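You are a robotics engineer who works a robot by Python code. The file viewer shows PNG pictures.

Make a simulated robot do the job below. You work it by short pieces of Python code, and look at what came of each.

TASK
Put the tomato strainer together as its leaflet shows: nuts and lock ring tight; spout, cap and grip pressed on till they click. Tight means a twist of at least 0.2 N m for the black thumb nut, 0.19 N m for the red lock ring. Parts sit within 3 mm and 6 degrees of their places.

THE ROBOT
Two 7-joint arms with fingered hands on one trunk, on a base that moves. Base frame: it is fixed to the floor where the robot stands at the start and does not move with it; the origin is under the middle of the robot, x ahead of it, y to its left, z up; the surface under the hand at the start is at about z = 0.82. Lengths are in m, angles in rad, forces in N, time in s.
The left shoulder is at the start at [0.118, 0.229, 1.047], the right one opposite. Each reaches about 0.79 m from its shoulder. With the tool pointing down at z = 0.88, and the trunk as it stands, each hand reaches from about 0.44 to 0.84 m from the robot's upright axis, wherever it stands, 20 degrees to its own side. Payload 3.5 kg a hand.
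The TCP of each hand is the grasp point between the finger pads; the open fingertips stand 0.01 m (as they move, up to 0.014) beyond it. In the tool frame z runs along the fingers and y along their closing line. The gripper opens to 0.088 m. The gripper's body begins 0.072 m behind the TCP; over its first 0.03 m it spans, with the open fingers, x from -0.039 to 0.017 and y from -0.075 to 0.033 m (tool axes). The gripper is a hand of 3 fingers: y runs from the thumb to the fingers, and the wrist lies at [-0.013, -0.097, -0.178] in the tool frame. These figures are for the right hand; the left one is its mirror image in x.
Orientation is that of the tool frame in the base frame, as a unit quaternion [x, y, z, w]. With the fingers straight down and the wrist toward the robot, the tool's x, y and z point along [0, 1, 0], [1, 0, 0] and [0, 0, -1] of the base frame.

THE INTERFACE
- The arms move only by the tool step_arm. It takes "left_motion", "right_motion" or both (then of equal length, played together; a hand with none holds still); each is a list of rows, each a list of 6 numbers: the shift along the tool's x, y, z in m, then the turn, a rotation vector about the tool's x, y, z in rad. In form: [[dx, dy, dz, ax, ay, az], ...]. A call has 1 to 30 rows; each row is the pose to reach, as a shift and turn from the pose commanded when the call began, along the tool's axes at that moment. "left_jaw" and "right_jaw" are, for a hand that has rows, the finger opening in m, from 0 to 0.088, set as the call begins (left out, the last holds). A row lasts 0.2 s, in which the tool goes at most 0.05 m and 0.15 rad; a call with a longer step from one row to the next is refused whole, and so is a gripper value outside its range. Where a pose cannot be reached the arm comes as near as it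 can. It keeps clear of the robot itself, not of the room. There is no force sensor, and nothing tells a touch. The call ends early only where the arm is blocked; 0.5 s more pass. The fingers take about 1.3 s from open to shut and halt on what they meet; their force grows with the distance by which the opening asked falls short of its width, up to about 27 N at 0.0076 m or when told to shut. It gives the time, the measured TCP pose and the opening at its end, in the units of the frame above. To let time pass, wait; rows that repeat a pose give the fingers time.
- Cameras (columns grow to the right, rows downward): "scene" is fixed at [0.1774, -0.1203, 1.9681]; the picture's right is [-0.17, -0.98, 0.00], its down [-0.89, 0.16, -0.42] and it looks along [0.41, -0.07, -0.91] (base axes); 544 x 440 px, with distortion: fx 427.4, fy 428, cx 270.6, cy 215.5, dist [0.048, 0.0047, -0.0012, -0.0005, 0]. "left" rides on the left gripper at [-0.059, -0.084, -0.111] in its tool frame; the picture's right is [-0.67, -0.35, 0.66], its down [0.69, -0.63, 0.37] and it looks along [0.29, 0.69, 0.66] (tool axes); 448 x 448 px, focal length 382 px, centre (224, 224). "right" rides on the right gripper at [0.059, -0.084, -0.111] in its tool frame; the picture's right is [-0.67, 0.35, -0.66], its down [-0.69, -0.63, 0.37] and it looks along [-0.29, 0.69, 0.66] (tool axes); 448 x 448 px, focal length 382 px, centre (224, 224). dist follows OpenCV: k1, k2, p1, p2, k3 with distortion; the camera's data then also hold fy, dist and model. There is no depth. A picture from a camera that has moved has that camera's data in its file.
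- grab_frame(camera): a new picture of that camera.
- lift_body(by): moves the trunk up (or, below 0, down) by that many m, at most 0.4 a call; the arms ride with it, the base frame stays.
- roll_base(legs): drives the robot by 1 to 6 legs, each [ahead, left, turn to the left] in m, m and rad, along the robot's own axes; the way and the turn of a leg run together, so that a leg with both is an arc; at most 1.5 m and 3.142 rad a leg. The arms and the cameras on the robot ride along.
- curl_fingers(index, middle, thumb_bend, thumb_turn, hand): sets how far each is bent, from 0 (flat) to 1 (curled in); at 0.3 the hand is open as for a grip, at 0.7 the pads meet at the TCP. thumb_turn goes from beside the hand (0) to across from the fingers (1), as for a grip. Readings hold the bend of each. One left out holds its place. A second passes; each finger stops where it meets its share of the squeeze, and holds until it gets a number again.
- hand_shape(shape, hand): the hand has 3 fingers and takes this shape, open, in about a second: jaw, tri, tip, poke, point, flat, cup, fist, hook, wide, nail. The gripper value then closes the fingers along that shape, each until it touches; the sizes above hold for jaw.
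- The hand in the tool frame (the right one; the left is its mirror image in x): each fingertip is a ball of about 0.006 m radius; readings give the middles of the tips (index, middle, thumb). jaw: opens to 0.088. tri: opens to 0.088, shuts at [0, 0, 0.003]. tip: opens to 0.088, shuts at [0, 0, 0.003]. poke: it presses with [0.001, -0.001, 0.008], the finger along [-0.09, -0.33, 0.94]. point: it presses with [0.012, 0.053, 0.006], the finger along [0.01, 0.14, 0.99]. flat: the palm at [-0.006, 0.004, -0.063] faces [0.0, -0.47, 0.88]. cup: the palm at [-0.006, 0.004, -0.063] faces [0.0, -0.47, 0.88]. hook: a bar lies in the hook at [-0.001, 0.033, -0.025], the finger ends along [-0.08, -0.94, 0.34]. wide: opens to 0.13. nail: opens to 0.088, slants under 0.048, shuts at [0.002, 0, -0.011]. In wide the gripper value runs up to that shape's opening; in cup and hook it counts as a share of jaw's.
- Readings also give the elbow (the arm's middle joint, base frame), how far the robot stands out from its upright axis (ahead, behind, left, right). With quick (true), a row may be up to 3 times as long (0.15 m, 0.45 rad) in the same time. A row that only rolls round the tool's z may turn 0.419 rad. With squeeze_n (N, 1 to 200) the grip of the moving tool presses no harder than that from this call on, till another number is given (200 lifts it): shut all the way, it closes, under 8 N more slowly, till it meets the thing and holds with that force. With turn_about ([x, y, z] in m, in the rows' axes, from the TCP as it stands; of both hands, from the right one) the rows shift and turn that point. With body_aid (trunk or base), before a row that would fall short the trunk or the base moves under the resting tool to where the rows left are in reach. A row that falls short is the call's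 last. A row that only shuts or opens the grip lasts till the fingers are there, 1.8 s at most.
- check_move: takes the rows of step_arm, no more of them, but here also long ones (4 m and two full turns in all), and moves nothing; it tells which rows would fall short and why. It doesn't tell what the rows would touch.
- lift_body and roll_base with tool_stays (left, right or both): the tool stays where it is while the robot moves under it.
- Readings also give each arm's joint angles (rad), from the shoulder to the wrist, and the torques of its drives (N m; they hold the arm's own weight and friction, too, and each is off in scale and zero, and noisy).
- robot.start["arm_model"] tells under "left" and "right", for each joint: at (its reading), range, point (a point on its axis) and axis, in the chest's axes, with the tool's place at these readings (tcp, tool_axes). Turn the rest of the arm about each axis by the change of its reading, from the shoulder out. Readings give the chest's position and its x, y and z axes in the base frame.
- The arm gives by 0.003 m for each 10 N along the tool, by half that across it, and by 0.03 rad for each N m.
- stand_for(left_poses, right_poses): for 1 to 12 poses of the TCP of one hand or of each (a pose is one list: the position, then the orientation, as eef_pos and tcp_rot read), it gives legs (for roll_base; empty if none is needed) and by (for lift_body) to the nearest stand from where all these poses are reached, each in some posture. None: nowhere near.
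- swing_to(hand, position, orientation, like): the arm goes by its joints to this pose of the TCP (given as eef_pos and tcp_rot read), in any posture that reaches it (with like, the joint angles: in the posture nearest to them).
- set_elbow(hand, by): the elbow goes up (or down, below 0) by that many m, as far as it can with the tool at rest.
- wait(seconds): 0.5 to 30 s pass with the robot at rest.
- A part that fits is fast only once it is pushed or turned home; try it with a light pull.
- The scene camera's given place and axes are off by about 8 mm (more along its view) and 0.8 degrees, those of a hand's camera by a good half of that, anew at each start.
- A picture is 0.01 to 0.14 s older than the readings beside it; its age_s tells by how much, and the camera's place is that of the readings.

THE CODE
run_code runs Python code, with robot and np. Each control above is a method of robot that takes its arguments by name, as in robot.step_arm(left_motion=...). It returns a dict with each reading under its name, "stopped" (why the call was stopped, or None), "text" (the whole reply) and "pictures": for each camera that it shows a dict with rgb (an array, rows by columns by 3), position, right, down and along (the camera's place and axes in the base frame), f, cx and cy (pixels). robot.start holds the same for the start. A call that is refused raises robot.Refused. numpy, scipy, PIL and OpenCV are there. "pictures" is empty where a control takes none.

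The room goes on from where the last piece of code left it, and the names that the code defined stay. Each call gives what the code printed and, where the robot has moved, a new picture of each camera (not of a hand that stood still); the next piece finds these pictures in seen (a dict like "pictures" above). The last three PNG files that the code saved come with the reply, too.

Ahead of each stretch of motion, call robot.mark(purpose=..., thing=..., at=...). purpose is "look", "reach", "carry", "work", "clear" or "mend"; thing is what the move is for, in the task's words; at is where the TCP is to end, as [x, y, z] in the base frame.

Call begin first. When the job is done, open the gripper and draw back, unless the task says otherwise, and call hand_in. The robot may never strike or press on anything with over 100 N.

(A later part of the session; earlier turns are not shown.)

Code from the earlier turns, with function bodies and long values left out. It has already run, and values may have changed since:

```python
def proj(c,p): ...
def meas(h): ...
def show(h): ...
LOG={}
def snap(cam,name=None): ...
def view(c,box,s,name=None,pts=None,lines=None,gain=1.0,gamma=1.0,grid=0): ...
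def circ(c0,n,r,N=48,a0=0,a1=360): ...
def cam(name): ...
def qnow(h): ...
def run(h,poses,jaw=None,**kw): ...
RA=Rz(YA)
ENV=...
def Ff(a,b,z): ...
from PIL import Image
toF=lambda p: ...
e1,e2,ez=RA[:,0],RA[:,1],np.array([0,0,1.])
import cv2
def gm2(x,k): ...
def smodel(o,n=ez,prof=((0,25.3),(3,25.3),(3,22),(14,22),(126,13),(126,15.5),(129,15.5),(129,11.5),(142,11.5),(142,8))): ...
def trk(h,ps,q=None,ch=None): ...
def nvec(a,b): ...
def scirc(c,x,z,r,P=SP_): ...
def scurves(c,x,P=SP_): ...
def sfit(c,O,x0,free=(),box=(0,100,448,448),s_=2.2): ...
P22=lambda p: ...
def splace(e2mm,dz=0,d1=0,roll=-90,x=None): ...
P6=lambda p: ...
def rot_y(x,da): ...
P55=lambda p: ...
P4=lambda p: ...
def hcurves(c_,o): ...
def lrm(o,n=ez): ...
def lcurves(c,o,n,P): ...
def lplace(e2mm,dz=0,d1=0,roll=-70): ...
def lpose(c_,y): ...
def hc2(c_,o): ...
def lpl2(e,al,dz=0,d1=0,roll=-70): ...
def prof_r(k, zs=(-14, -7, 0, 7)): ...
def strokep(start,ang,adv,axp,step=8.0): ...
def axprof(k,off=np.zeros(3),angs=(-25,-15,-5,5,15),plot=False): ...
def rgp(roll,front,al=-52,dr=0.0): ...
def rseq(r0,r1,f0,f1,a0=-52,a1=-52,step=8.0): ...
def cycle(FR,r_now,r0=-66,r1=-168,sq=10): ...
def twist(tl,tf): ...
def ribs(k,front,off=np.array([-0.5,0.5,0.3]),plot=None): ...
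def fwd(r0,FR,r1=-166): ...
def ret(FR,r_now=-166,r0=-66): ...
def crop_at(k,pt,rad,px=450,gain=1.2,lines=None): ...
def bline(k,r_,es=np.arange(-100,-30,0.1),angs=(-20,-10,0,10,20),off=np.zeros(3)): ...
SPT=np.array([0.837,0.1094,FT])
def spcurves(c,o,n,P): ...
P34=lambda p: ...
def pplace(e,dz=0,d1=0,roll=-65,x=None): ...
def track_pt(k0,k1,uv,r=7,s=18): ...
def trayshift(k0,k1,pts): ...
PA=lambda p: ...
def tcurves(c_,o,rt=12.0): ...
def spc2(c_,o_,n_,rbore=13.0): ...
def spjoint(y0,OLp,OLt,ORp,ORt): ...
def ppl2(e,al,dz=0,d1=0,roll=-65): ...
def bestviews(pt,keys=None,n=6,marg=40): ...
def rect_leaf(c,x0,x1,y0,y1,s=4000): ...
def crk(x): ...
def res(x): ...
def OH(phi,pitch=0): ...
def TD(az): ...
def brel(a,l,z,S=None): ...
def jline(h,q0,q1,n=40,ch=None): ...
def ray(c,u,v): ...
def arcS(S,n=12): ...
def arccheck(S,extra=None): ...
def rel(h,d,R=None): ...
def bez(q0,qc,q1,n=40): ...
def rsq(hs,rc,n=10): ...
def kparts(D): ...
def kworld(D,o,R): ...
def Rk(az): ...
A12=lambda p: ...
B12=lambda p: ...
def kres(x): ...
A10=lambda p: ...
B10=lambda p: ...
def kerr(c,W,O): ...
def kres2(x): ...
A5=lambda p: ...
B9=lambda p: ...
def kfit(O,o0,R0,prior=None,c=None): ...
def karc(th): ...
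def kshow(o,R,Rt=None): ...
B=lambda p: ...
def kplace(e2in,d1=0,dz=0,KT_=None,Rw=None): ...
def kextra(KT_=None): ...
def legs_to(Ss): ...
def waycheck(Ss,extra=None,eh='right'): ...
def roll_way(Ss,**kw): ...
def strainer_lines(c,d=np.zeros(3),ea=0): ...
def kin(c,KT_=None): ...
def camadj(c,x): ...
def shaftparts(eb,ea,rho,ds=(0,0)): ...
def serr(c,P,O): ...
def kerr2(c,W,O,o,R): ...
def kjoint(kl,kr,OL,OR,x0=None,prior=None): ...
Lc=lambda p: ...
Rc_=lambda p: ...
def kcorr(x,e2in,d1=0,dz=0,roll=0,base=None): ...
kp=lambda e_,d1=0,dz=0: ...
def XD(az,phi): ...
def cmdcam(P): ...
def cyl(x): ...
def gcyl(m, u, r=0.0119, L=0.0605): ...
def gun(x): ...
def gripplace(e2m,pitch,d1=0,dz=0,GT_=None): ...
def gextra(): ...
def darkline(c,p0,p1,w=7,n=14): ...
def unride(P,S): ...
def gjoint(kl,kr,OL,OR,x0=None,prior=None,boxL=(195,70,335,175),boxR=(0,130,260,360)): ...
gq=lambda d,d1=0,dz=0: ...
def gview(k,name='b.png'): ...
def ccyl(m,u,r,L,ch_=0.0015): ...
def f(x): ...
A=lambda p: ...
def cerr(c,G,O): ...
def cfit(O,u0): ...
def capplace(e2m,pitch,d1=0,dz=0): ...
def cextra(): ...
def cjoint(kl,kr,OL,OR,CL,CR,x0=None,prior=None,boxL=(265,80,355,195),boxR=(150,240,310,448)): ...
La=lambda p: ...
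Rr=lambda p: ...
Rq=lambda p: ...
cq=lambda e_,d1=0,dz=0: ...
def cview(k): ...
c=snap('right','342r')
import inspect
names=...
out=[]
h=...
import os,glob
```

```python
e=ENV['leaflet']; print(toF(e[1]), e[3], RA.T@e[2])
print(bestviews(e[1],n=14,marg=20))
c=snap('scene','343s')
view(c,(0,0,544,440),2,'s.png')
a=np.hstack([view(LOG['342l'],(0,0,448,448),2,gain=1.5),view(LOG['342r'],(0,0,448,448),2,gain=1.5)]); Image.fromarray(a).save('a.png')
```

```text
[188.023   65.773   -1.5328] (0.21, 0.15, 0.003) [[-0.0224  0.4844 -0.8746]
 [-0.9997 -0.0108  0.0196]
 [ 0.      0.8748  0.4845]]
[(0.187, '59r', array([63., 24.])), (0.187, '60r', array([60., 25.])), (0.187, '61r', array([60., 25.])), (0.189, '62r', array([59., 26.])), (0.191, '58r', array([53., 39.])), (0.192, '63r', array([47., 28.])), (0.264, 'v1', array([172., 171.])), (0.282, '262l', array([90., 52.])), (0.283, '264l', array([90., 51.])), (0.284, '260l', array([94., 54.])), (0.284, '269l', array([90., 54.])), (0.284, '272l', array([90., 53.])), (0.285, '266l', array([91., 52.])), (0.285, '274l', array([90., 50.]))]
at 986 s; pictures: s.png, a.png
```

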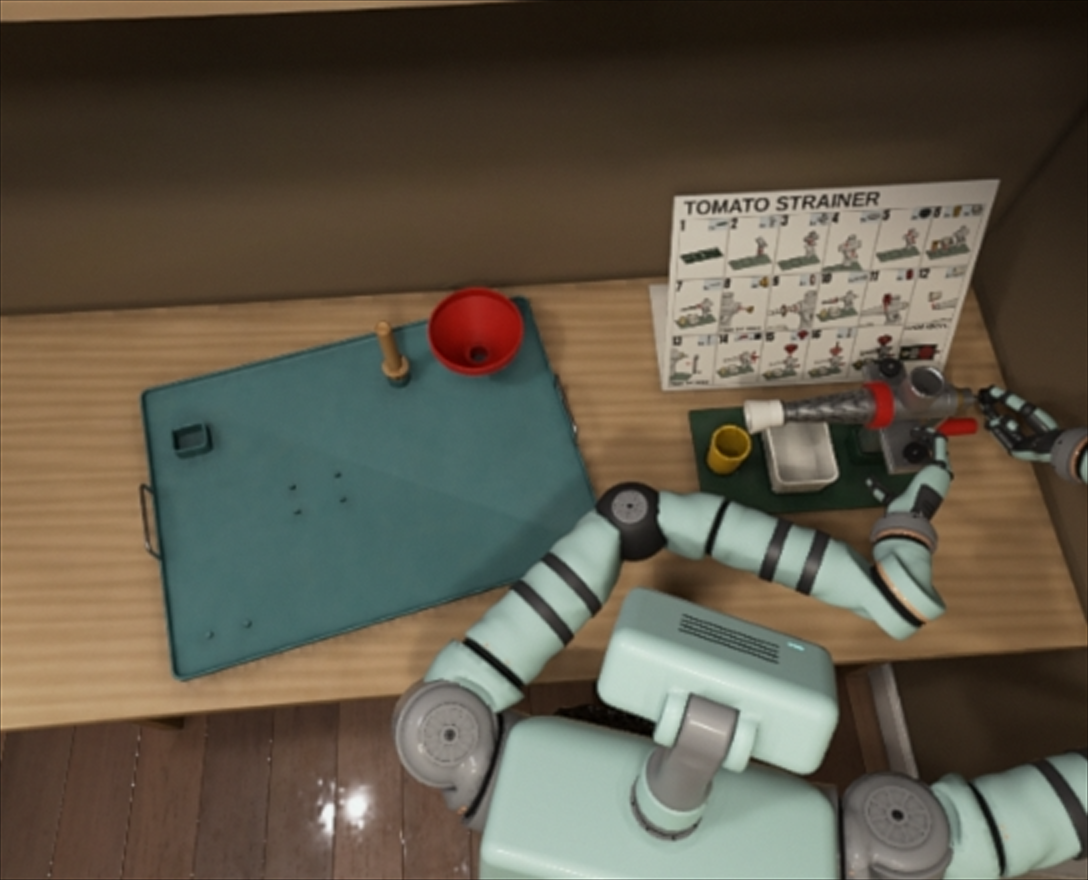

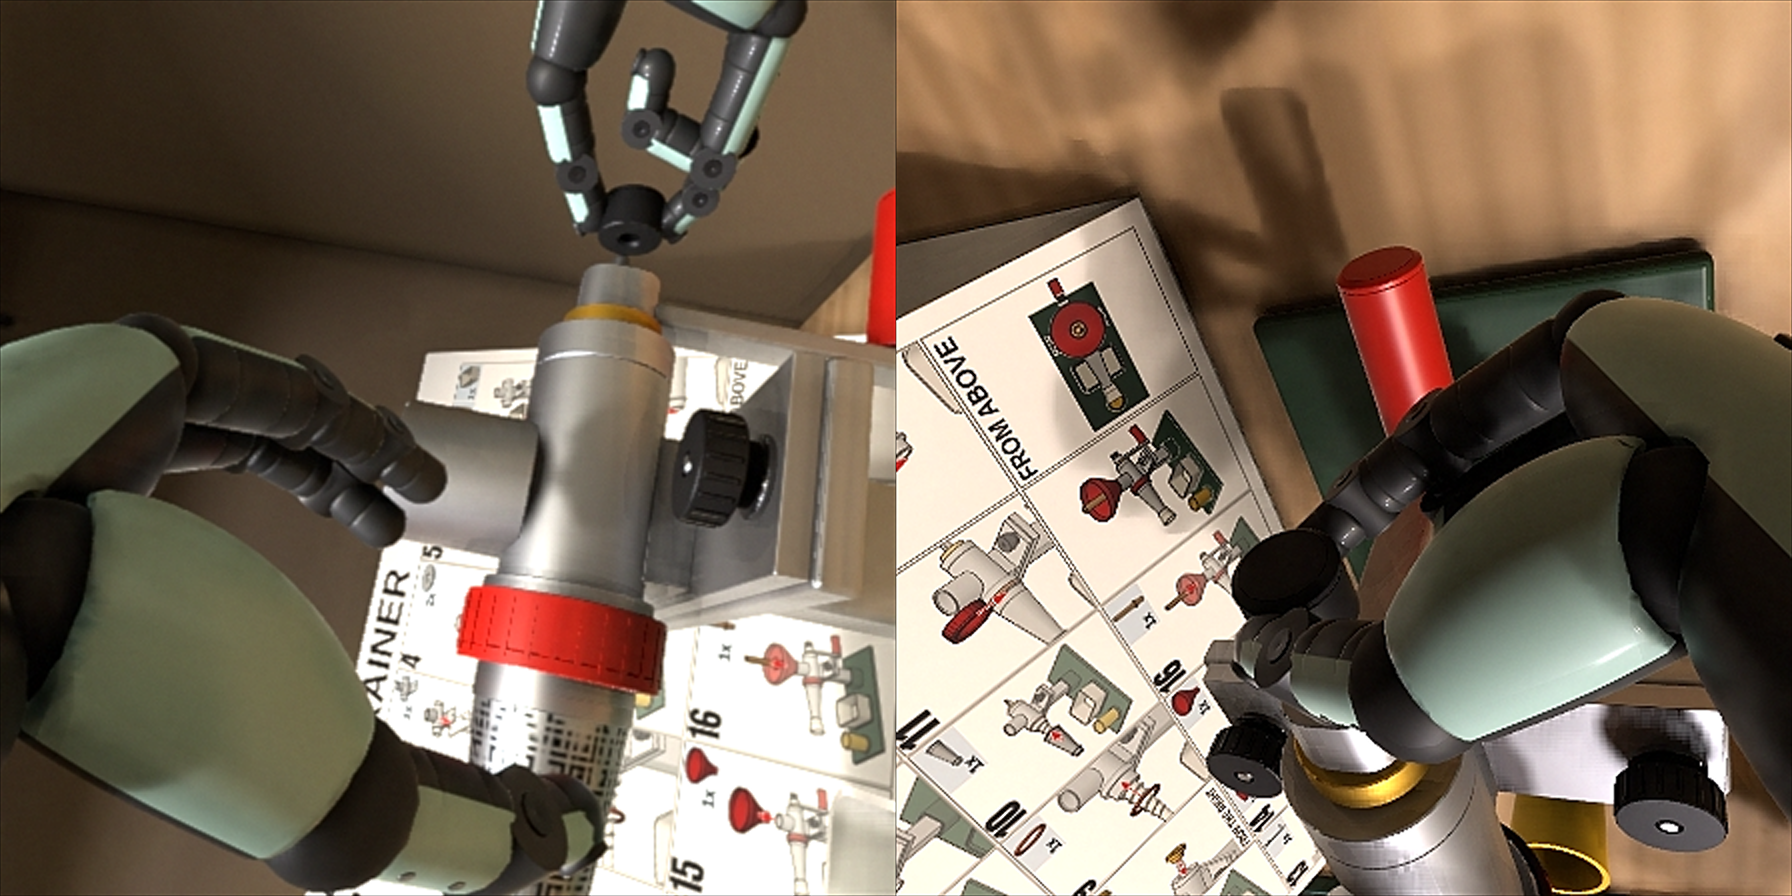

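```python
e=ENV['leaflet']
def LPt(x,y): return e[1]+x*e[2][:,0]+y*e[2][:,1]+0.003*e[2][:,2]
for nm,(x,y) in dict(p13=(-0.17,-0.10),p14=(-0.1,-0.1),p15=(-0.035,-0.1),p17=(0.1,-0.1),p18=(0.17,-0.1)).items():
    print(nm,bestviews(LPt(x,y),n=10,marg=50))
im=rect_leaf(cam('v1'),-0.21,0.21,-0.15,0.15,s=3500); Image.fromarray(im).save('a.png')
```

```text
p13 [(0.271, '165l', array([ 76., 279.])), (0.272, '164l', array([ 78., 278.])), (0.284, '163l', array([104., 290.])), (0.285, 'v0', array([ 55., 236.])), (0.298, '291l', array([ 54., 142.])), (0.309, '222l', array([ 65., 180.])), (0.309, '289l', array([ 88., 167.])), (0.309, '290l', array([ 89., 168.])), (0.321, '252l', array([108., 196.])), (0.332, '245l', array([215., 245.]))]
p14 [(0.272, '165l', array([125., 185.])), (0.273, '164l', array([127., 185.])), (0.284, '163l', array([147., 201.])), (0.296, 'v0', array([132., 298.])), (0.308, '297l', array([120., 170.])), (0.309, '293l', array([124., 170.])), (0.31, '294l', array([120., 168.])), (0.31, '295l', array([119., 170.])), (0.31, '296l', array([125., 167.])), (0.313, '292l', array([131., 169.]))]
p15 [(0.211, '71r', array([284.,  50.])), (0.215, '67r', array([281.,  51.])), (0.231, '87r', array([235.,  75.])), (0.289, '165l', array([167., 106.])), (0.29, '164l', array([169., 106.])), (0.299, '163l', array([184., 124.])), (0.313, '254l', array([ 70., 196.])), (0.314, '253l', array([117., 192.])), (0.314, '255l', array([ 70., 197.])), (0.316, '169l', array([342., 128.]))]
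p17 [(0.203, '141r1b', array([58., 60.])), (0.204, '141r1c', array([60., 62.])), (0.205, '142rb', array([56., 61.])), (0.206, '142rc', array([57., 61.])), (0.218, '141r0b', array([83., 84.])), (0.219, '141r0c', array([83., 85.])), (0.228, '46r', array([ 51., 165.])), (0.229, '43r', array([ 56., 189.])), (0.235, '140ro', array([ 92., 121.])), (0.235, '140ra', array([ 95., 118.]))]
p18 [(0.255, '48r', array([ 62., 107.])), (0.256, '47r', array([ 59., 108.])), (0.256, '49r', array([ 63., 107.])), (0.261, '140rb', array([131.,  76.])), (0.261, '141r1b', array([137.,  70.])), (0.262, '138r1b', array([119.,  74.])), (0.262, '138r1c', array([122.,  73.])), (0.262, '141r1c', array([138.,  71.])), (0.263, '137rb', array([120.,  71.])), (0.263, '140rc', array([129.,  70.]))]
at 986 s; pictures: a.png
```

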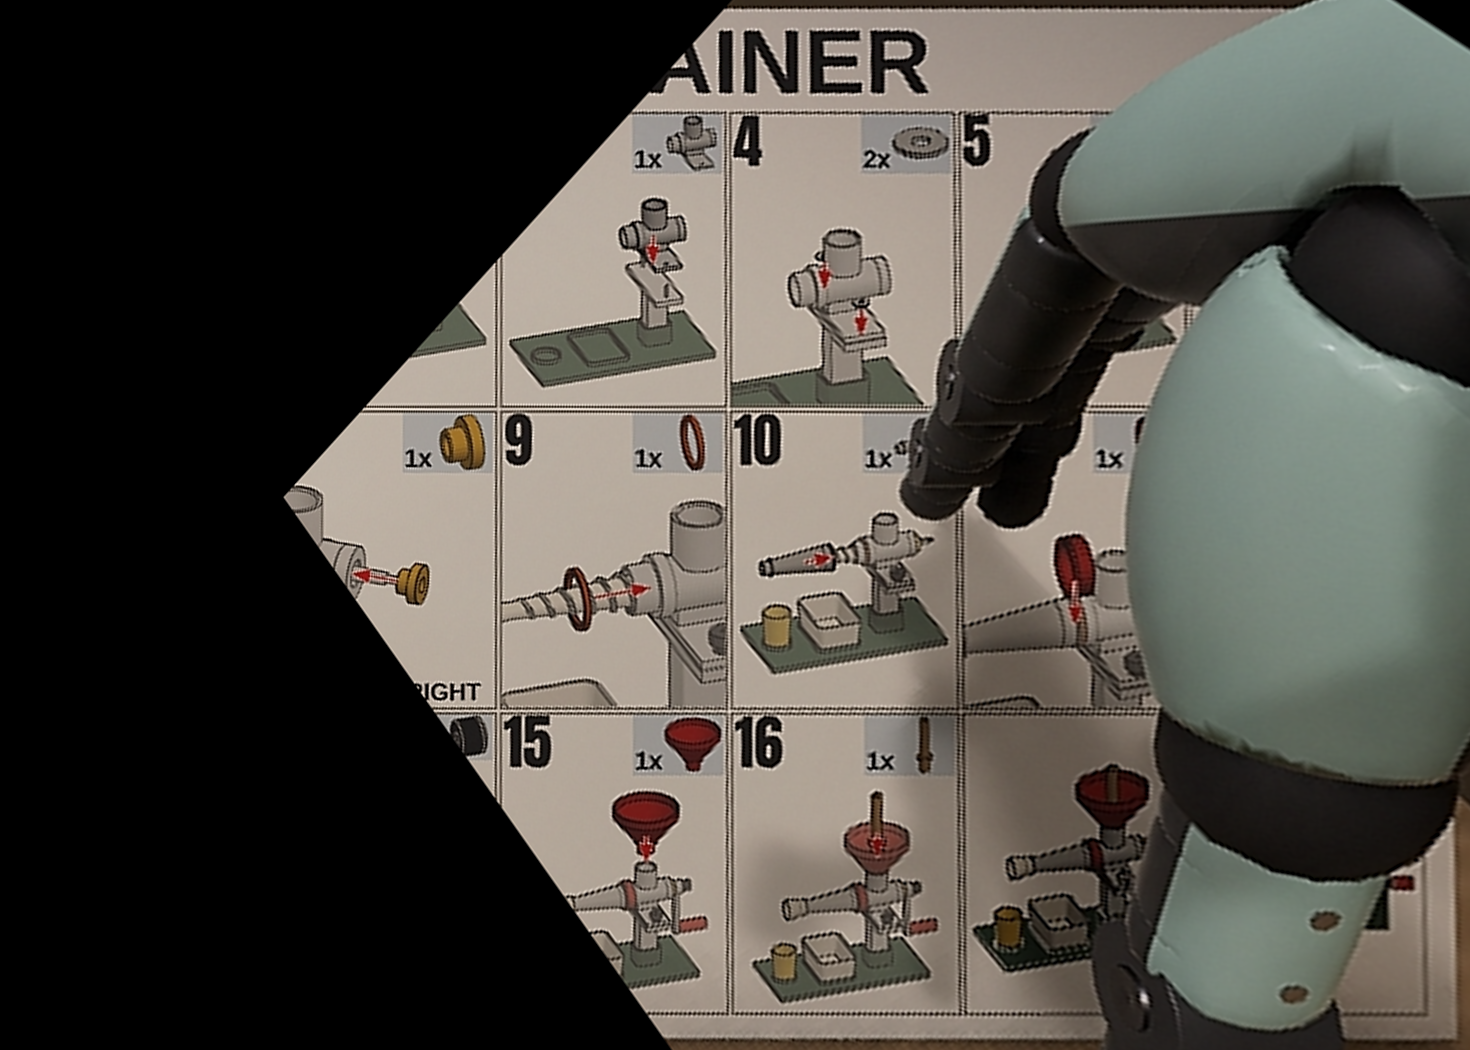

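```python
ims=[]
for k in ['165l','v0','163l']:
    ims.append(rect_leaf(cam(k),-0.21,0.0,-0.15,-0.045,s=7000))
Image.fromarray(np.vstack(ims[:2])).save('a.png')
ims=[rect_leaf(cam(k),0.0,0.21,-0.15,-0.045,s=7000) for k in ['342r','141r0b']]
Image.fromarray(np.vstack(ims)).save('b.png')
```

```text
at 986 s; pictures: a.png, b.png
```

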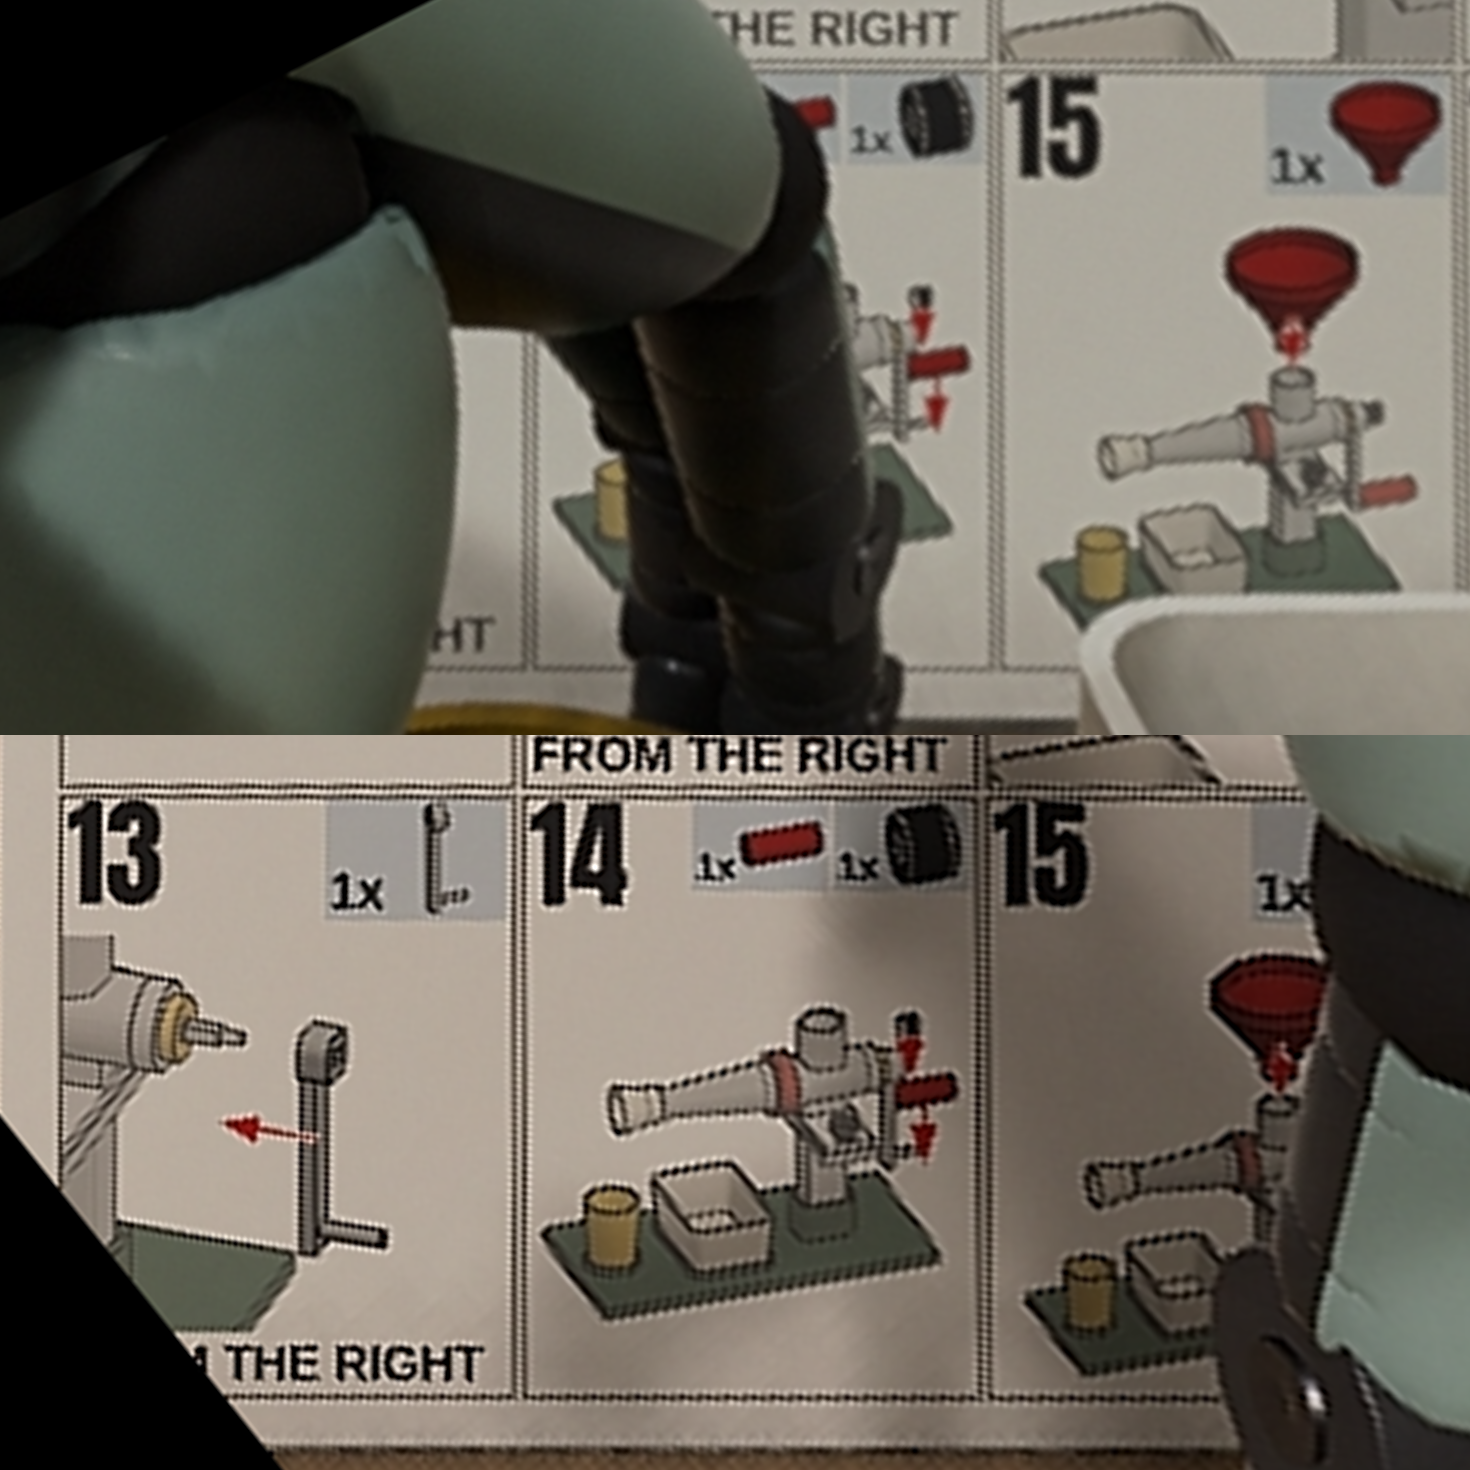

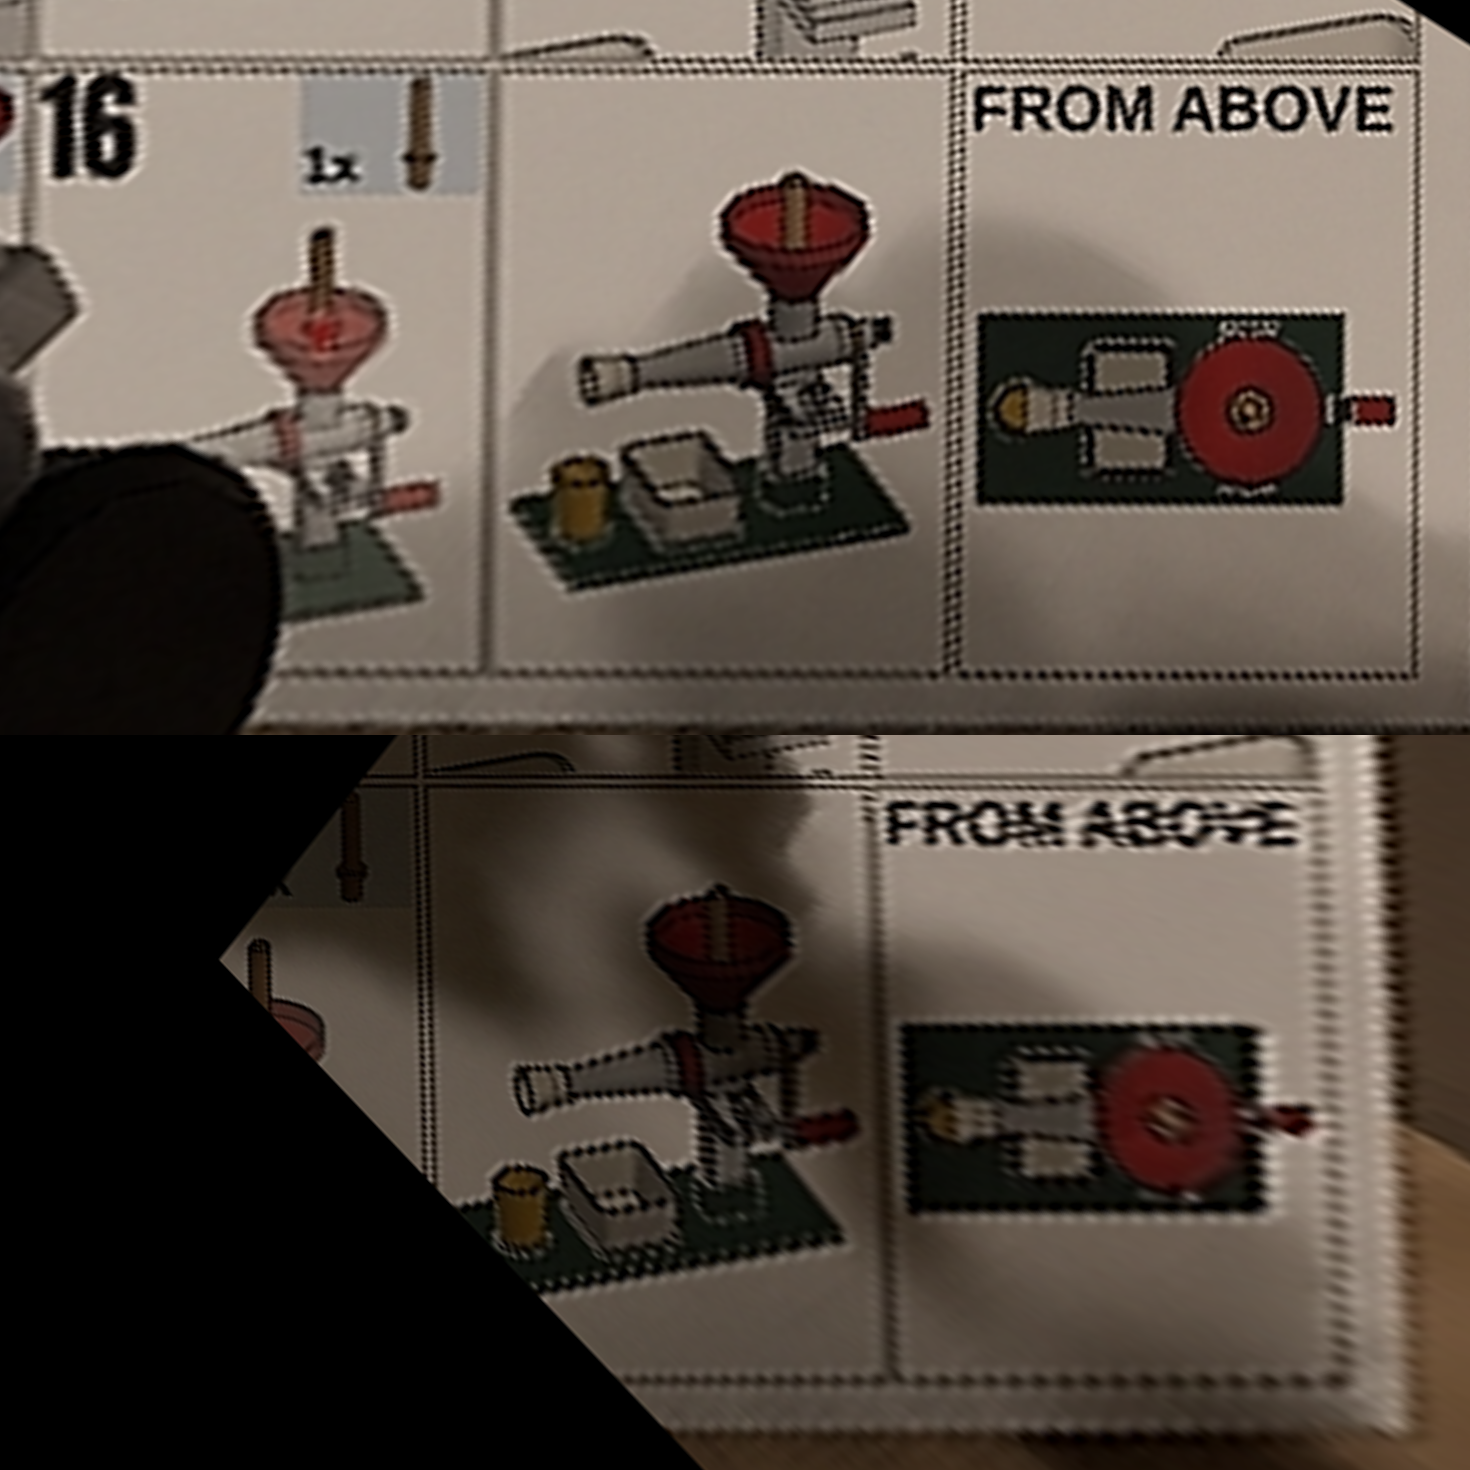

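```python
keys=[k for k in LOG if isinstance(k,str)]
print(keys[-170:])
print(bestviews(Ff(0,190,33),n=25,marg=20))
for k in ['SP','SPC','SPP','SPT']:
    if k in globals(): print(k,globals()[k])
```

```text
['239r', '240l', '240r', '241l', '241r', '241s', '243l', '244l', '245l', '245r', '246l', '246r', '247l', '247r', '248l', '248r', '249r', '250l', '251l', '252l', '252r', '253l', '253r', '254l', '254r', '255l', '255r', '256l', '256r', '257l', '257r', '258l', '259l', '259r', '260l', '261l', '262l', '263l', '264l', '265l', '266l', '267l', '267r', '268l', '269l', '270l', '271l', '272l', '273l', '274l', '275l', '276l', '277l', '278l', '279l', '280l', '281l', '281s', '281r', '282l', '282r', '283l', '284l', '284r', '285l', '285r', '286l', '287l', '287r', '288l', '289l', '289r', '290l', '290r', '290s', '291l', '291r', '292l', '292r', '293l', '293r', '294l', '294r', '295l', '295r', '296l', '296r', '297l', '297r', '297s', '298s', '299l', '299s', '299r', '300r', '300s', '301r', '302r', '303r', '303s', '304r', '304s', '305r', '306r', '306s', '306l', '307r', '308l', '308r', '309l', '309r', '310l', '310r', '311l', '311r', '312l', '312r', '313l', '313r', '314s', '315r', '315s', '316r', '317r', '318r', '319r', '320r', '321l', '321r', '322l', '322r', '323l', '323r', '324l', '324r', '325l', '325r', '326l', '326r', '327l', '327r', '328l', '328r', '329l', '329r', '329s', '330r', '331r', '332r', '333r', '334r', '335r', '336r', '337l', '337r', '338l', '338r', '339l', '339r', '340l0', '340l1', '340l2', '340l3', '340l', '340r', '341l', '341r', '342l', '342r', '343s']
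[(0.133, '150l', array([294., 399.])), (0.141, '294l', array([192., 296.])), (0.141, '297l', array([196., 302.])), (0.142, '293l', array([203., 299.])), (0.142, '295l', array([190., 299.])), (0.142, '296l', array([205., 292.])), (0.147, '292l', array([214., 295.])), (0.148, '222l', array([235., 277.])), (0.153, '291l', array([238., 295.])), (0.155, '234l', array([225., 277.])), (0.158, '169l', array([212., 316.])), (0.158, '252l', array([255., 294.])), (0.159, '245l', array([353., 244.])), (0.159, '246l', array([ 61., 367.])), (0.161, '247l', array([ 28., 378.])), (0.162, '289l', array([264., 297.])), (0.163, '290l', array([264., 299.])), (0.168, '205l', array([186., 345.])), (0.169, '180l', array([168., 349.])), (0.178, '170l', array([102., 377.])), (0.178, '172l', array([ 95., 380.])), (0.179, '204l', array([239., 333.])), (0.181, '171l', array([ 62., 391.])), (0.198, '173l', array([105., 400.])), (0.198, '174l', array([104., 401.]))]
SP [ 0.5   -0.295]
SPP {'rt': np.float64(22.352279868814755), 'ri': np.float64(18.533291650029522), 'H': np.float64(40.61031691981161), 'rn': np.float64(16.90448284443176), 'hn': np.float64(13.74797101130696), 'rb': np.float64(16.979152605133955)}
SPT [0.837  0.1094 0.8255]
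at 986 s; pictures: none, as the robot has not moved
```

```python
ks=['285l','287l','288l','290l','292l','297l']
ims=[view(LOG[k],(0,0,448,448),1.3,gain=1.3) for k in ks]
Image.fromarray(np.vstack([np.hstack(ims[:3]),np.hstack(ims[3:])])).save('a.png')
print(bestviews(np.array(SPT)+[0,0,0.03],n=25,marg=20))
ks=[b[1] for b in bestviews(np.array(SPT)+[0,0,0.03],n=12,marg=20)]
ims=[]
for k in ks:
    c=cam(k); u,v=np.ravel(proj(c,np.array(SPT)+[0,0,0.02])); im=view(c,(u-70,v-70,u+70,v+70),3,gain=1.1); cv2.putText(im,k,(5,20),0,0.7,(255,255,0),2); ims.append(im[:417,:417])
Image.fromarray(np.vstack([np.hstack(ims[i:i+4]) for i in (0,4,8)])).save('b.png')
```

```text
[(0.145, '288l', array([190., 302.])), (0.165, '30r', array([392., 404.])), (0.166, '31r', array([392., 404.])), (0.168, '29r', array([379., 410.])), (0.168, '34r', array([393., 400.])), (0.168, '35r', array([393., 401.])), (0.17, '33r', array([383., 406.])), (0.177, '32r', array([339., 405.])), (0.18, '287l', array([319., 301.])), (0.181, '36r', array([333., 407.])), (0.195, '28r', array([299., 415.])), (0.223, '251l', array([162., 269.])), (0.232, '302r', array([328., 185.])), (0.241, '250l', array([235., 260.])), (0.244, '301r', array([292., 211.])), (0.261, '303r', array([183., 186.])), (0.27, '167lb', array([181.,  43.])), (0.271, '167la', array([179.,  44.])), (0.281, '304r', array([ 81., 132.])), (0.283, '168l', array([208.,  72.])), (0.285, '166l', array([218.,  77.])), (0.304, '300r', array([206., 170.])), (0.408, '148la', array([129.,  46.])), (0.409, '148lb', array([129.,  47.])), (0.41, '145l', array([128.,  52.]))]
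at 986 s; pictures: a.png, b.png
```

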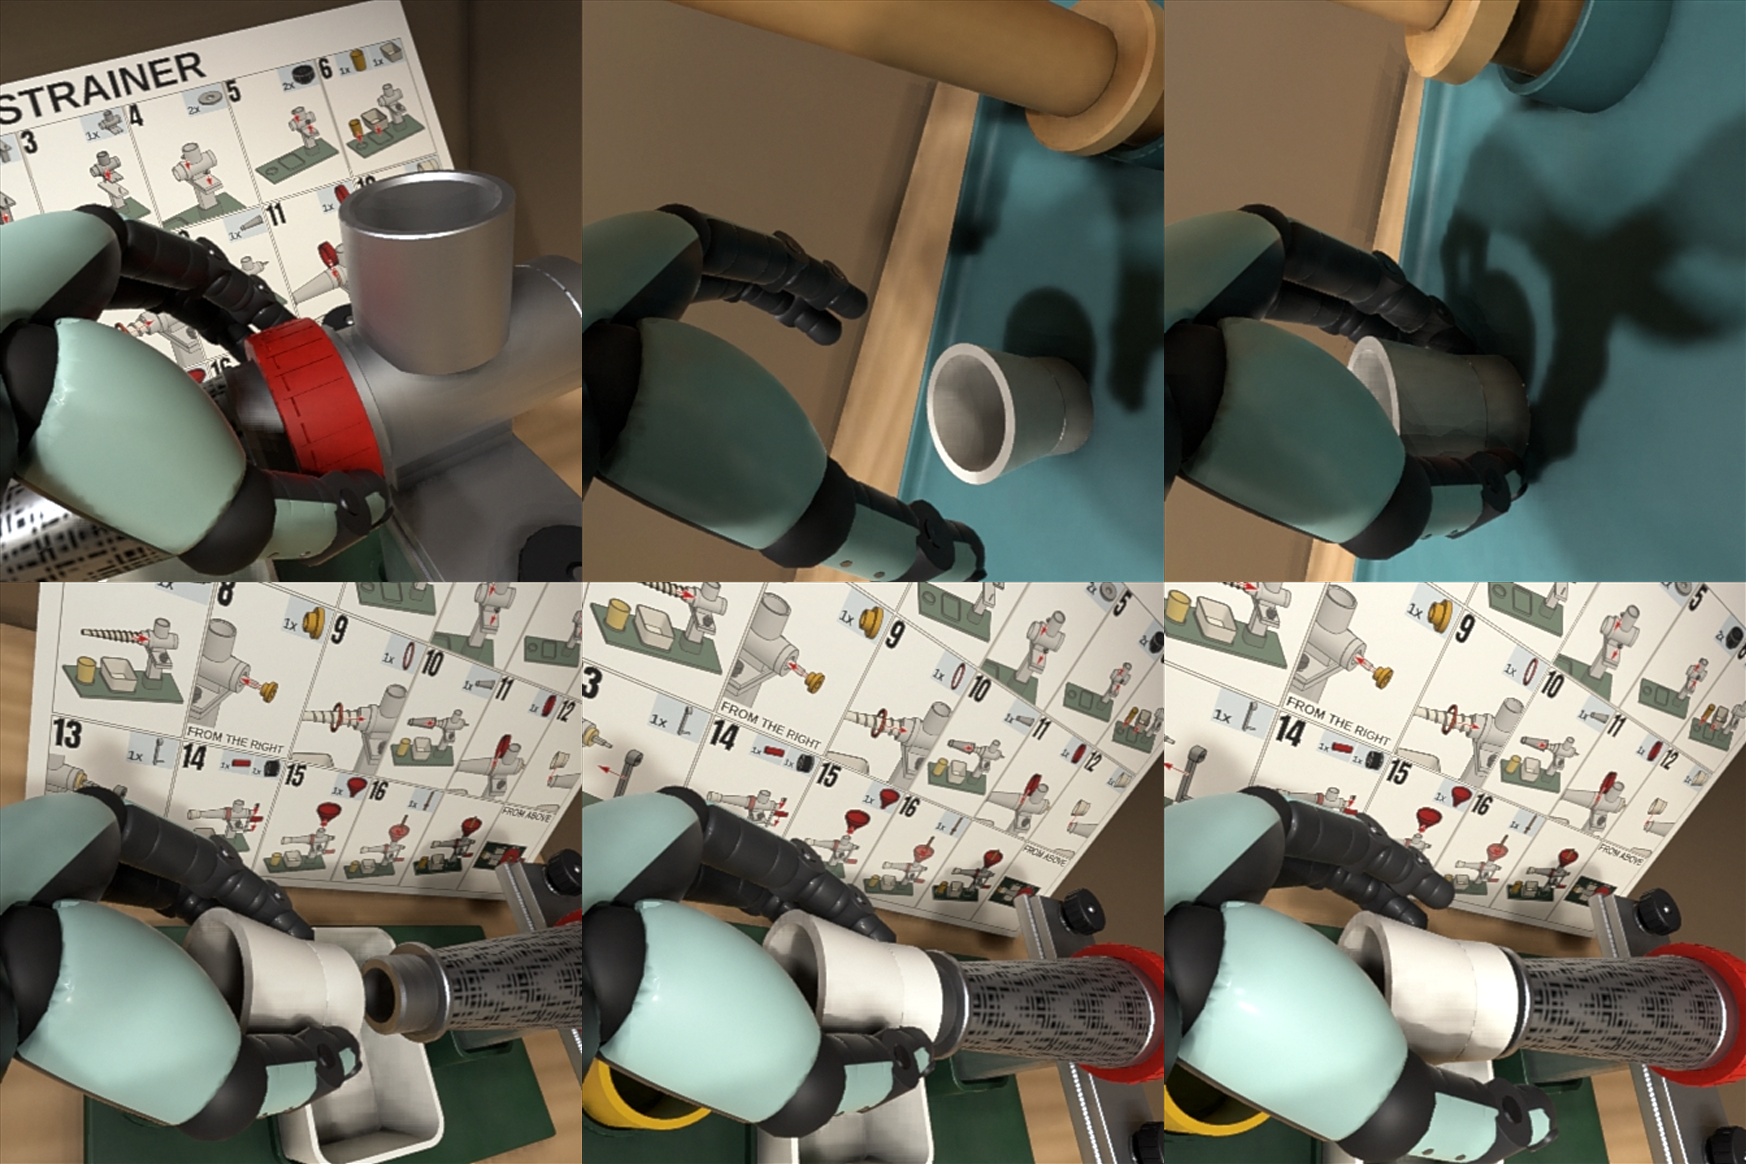

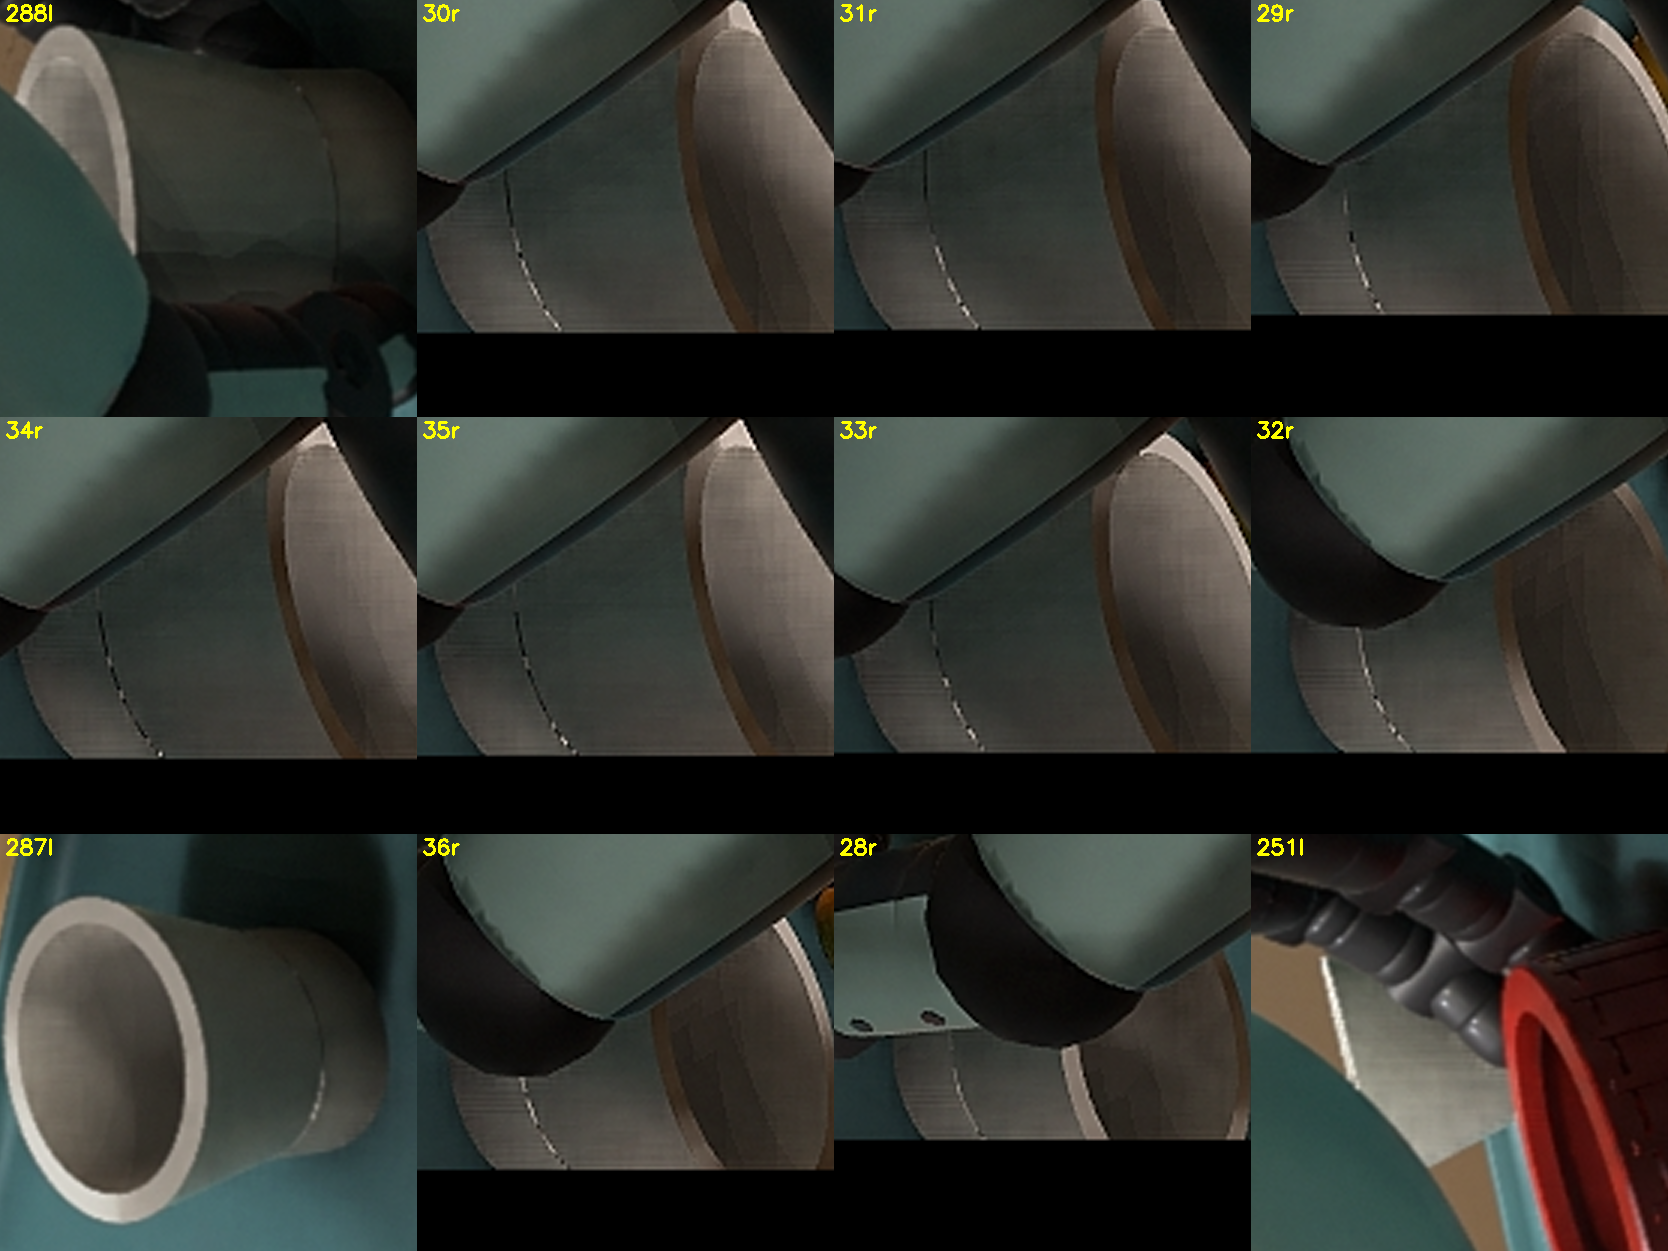

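```python
ims=[]
for k in ['169l','170l','172l','180l','204l','205l','222l','234l','245l','252l','289l','290l']:
    c=cam(k); u,v=np.ravel(proj(c,Ff(0,160,33))); 
    L=[(proj(c,circ(Ff(0,e_,33),e2,0.001,N=12)),1) for e_ in (150,160,170)]
    im=view(c,(u-52,v-52,u+52,v+52),4,gain=1.3,lines=L); cv2.putText(im,k,(5,20),0,0.7,(255,255,0),2); ims.append(im[:412,:412])
Image.fromarray(np.vstack([np.hstack(ims[i:i+4]) for i in (0,4,8)])).save('b.png')
```

```text
at 986 s; pictures: b.png
```

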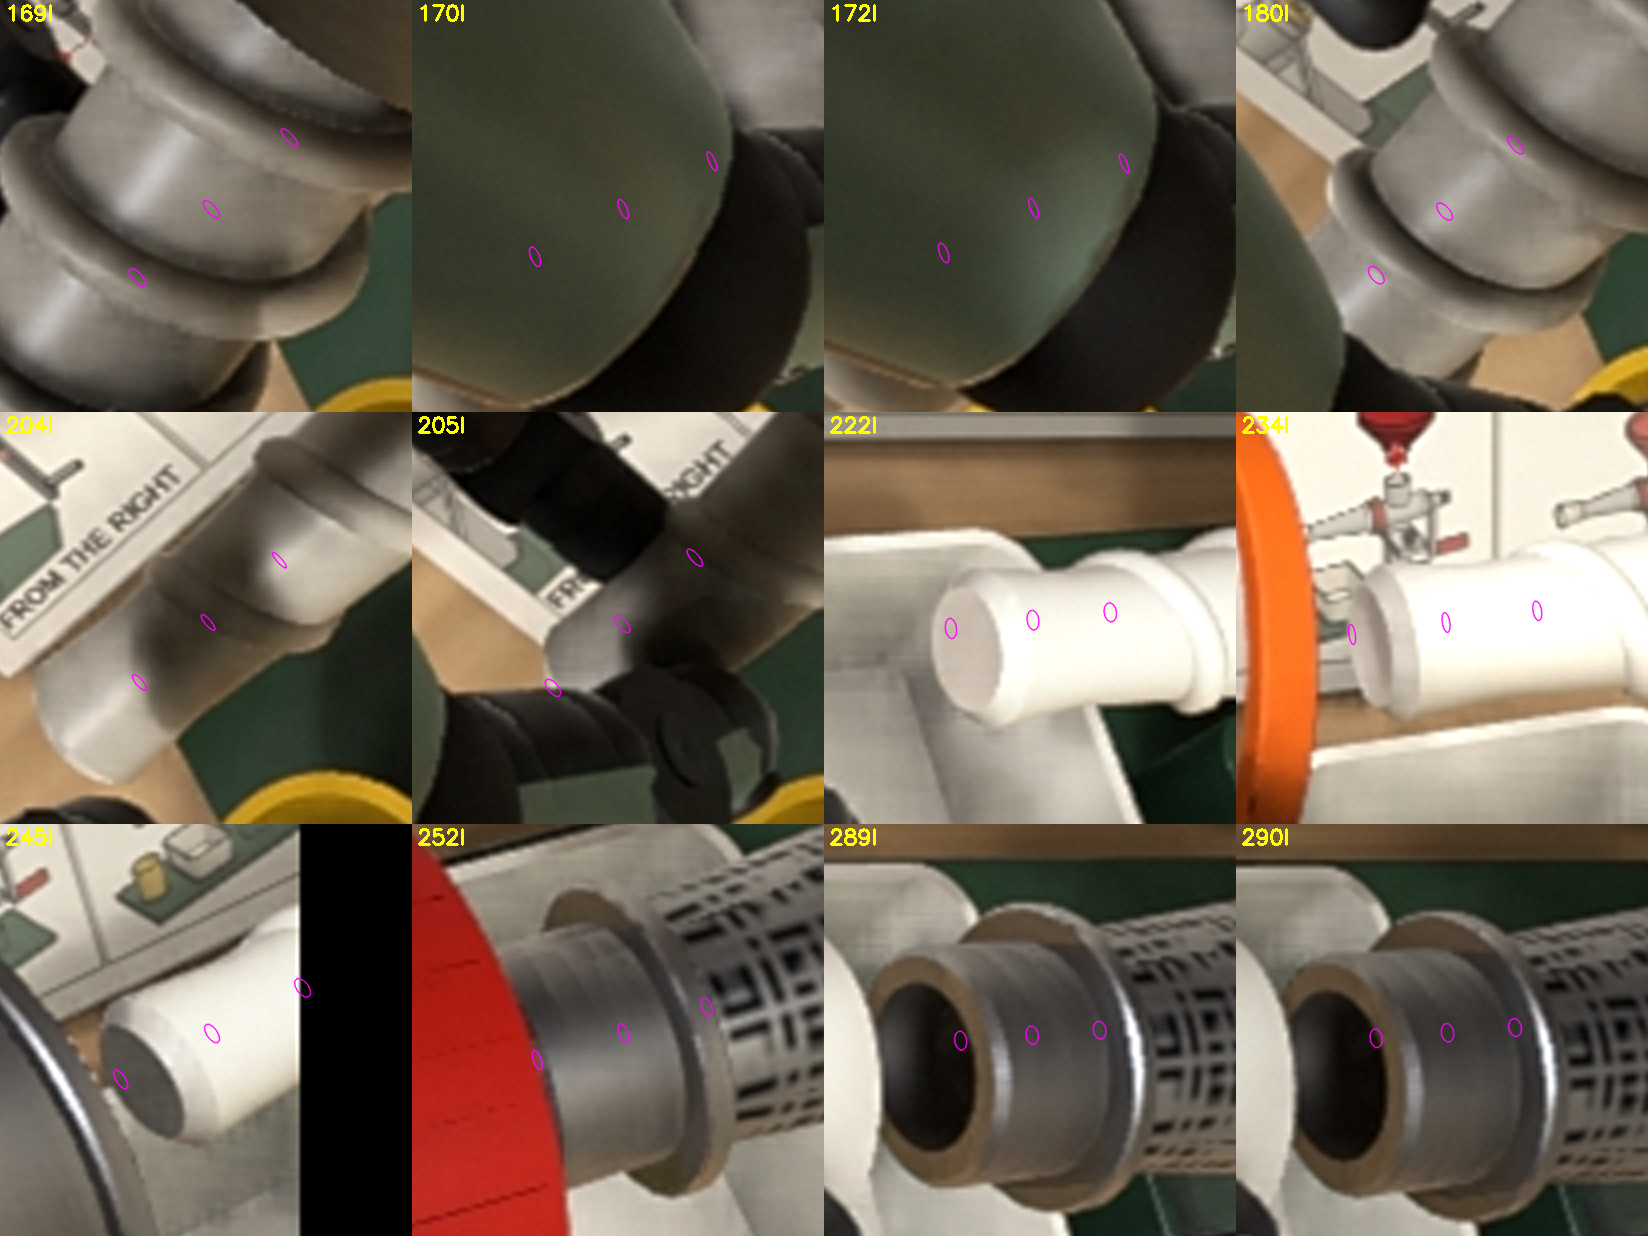

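```python
ims=[]
for k in ['289l','290l','291l']:
    c=cam(k); u,v=np.ravel(proj(c,Ff(0,171,33))); 
    im=view(c,(u-35,v-35,u+35,v+35),8,gain=4.0,gamma=0.6); cv2.putText(im,k,(5,20),0,0.7,(255,255,0),2); ims.append(im[:552,:552])
r2=[]
for k in ['245l','246l','247l']:
    c=cam(k); r2.append(view(c,(0,0,448,448),552/448,gain=1.3)[:552,:552])
print([i.shape for i in r2])
Image.fromarray(np.vstack([np.hstack(ims),np.hstack(r2)])).save('b.png')
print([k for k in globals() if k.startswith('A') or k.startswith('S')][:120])
```

```text
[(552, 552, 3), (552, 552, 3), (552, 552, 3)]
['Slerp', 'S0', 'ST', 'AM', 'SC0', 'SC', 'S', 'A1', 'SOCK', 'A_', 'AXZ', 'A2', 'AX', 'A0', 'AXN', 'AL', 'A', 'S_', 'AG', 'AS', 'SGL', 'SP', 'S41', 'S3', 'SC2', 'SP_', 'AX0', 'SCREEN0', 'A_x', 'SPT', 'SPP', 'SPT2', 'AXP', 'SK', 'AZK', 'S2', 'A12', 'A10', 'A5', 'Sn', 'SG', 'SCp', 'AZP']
at 986 s; pictures: b.png
```

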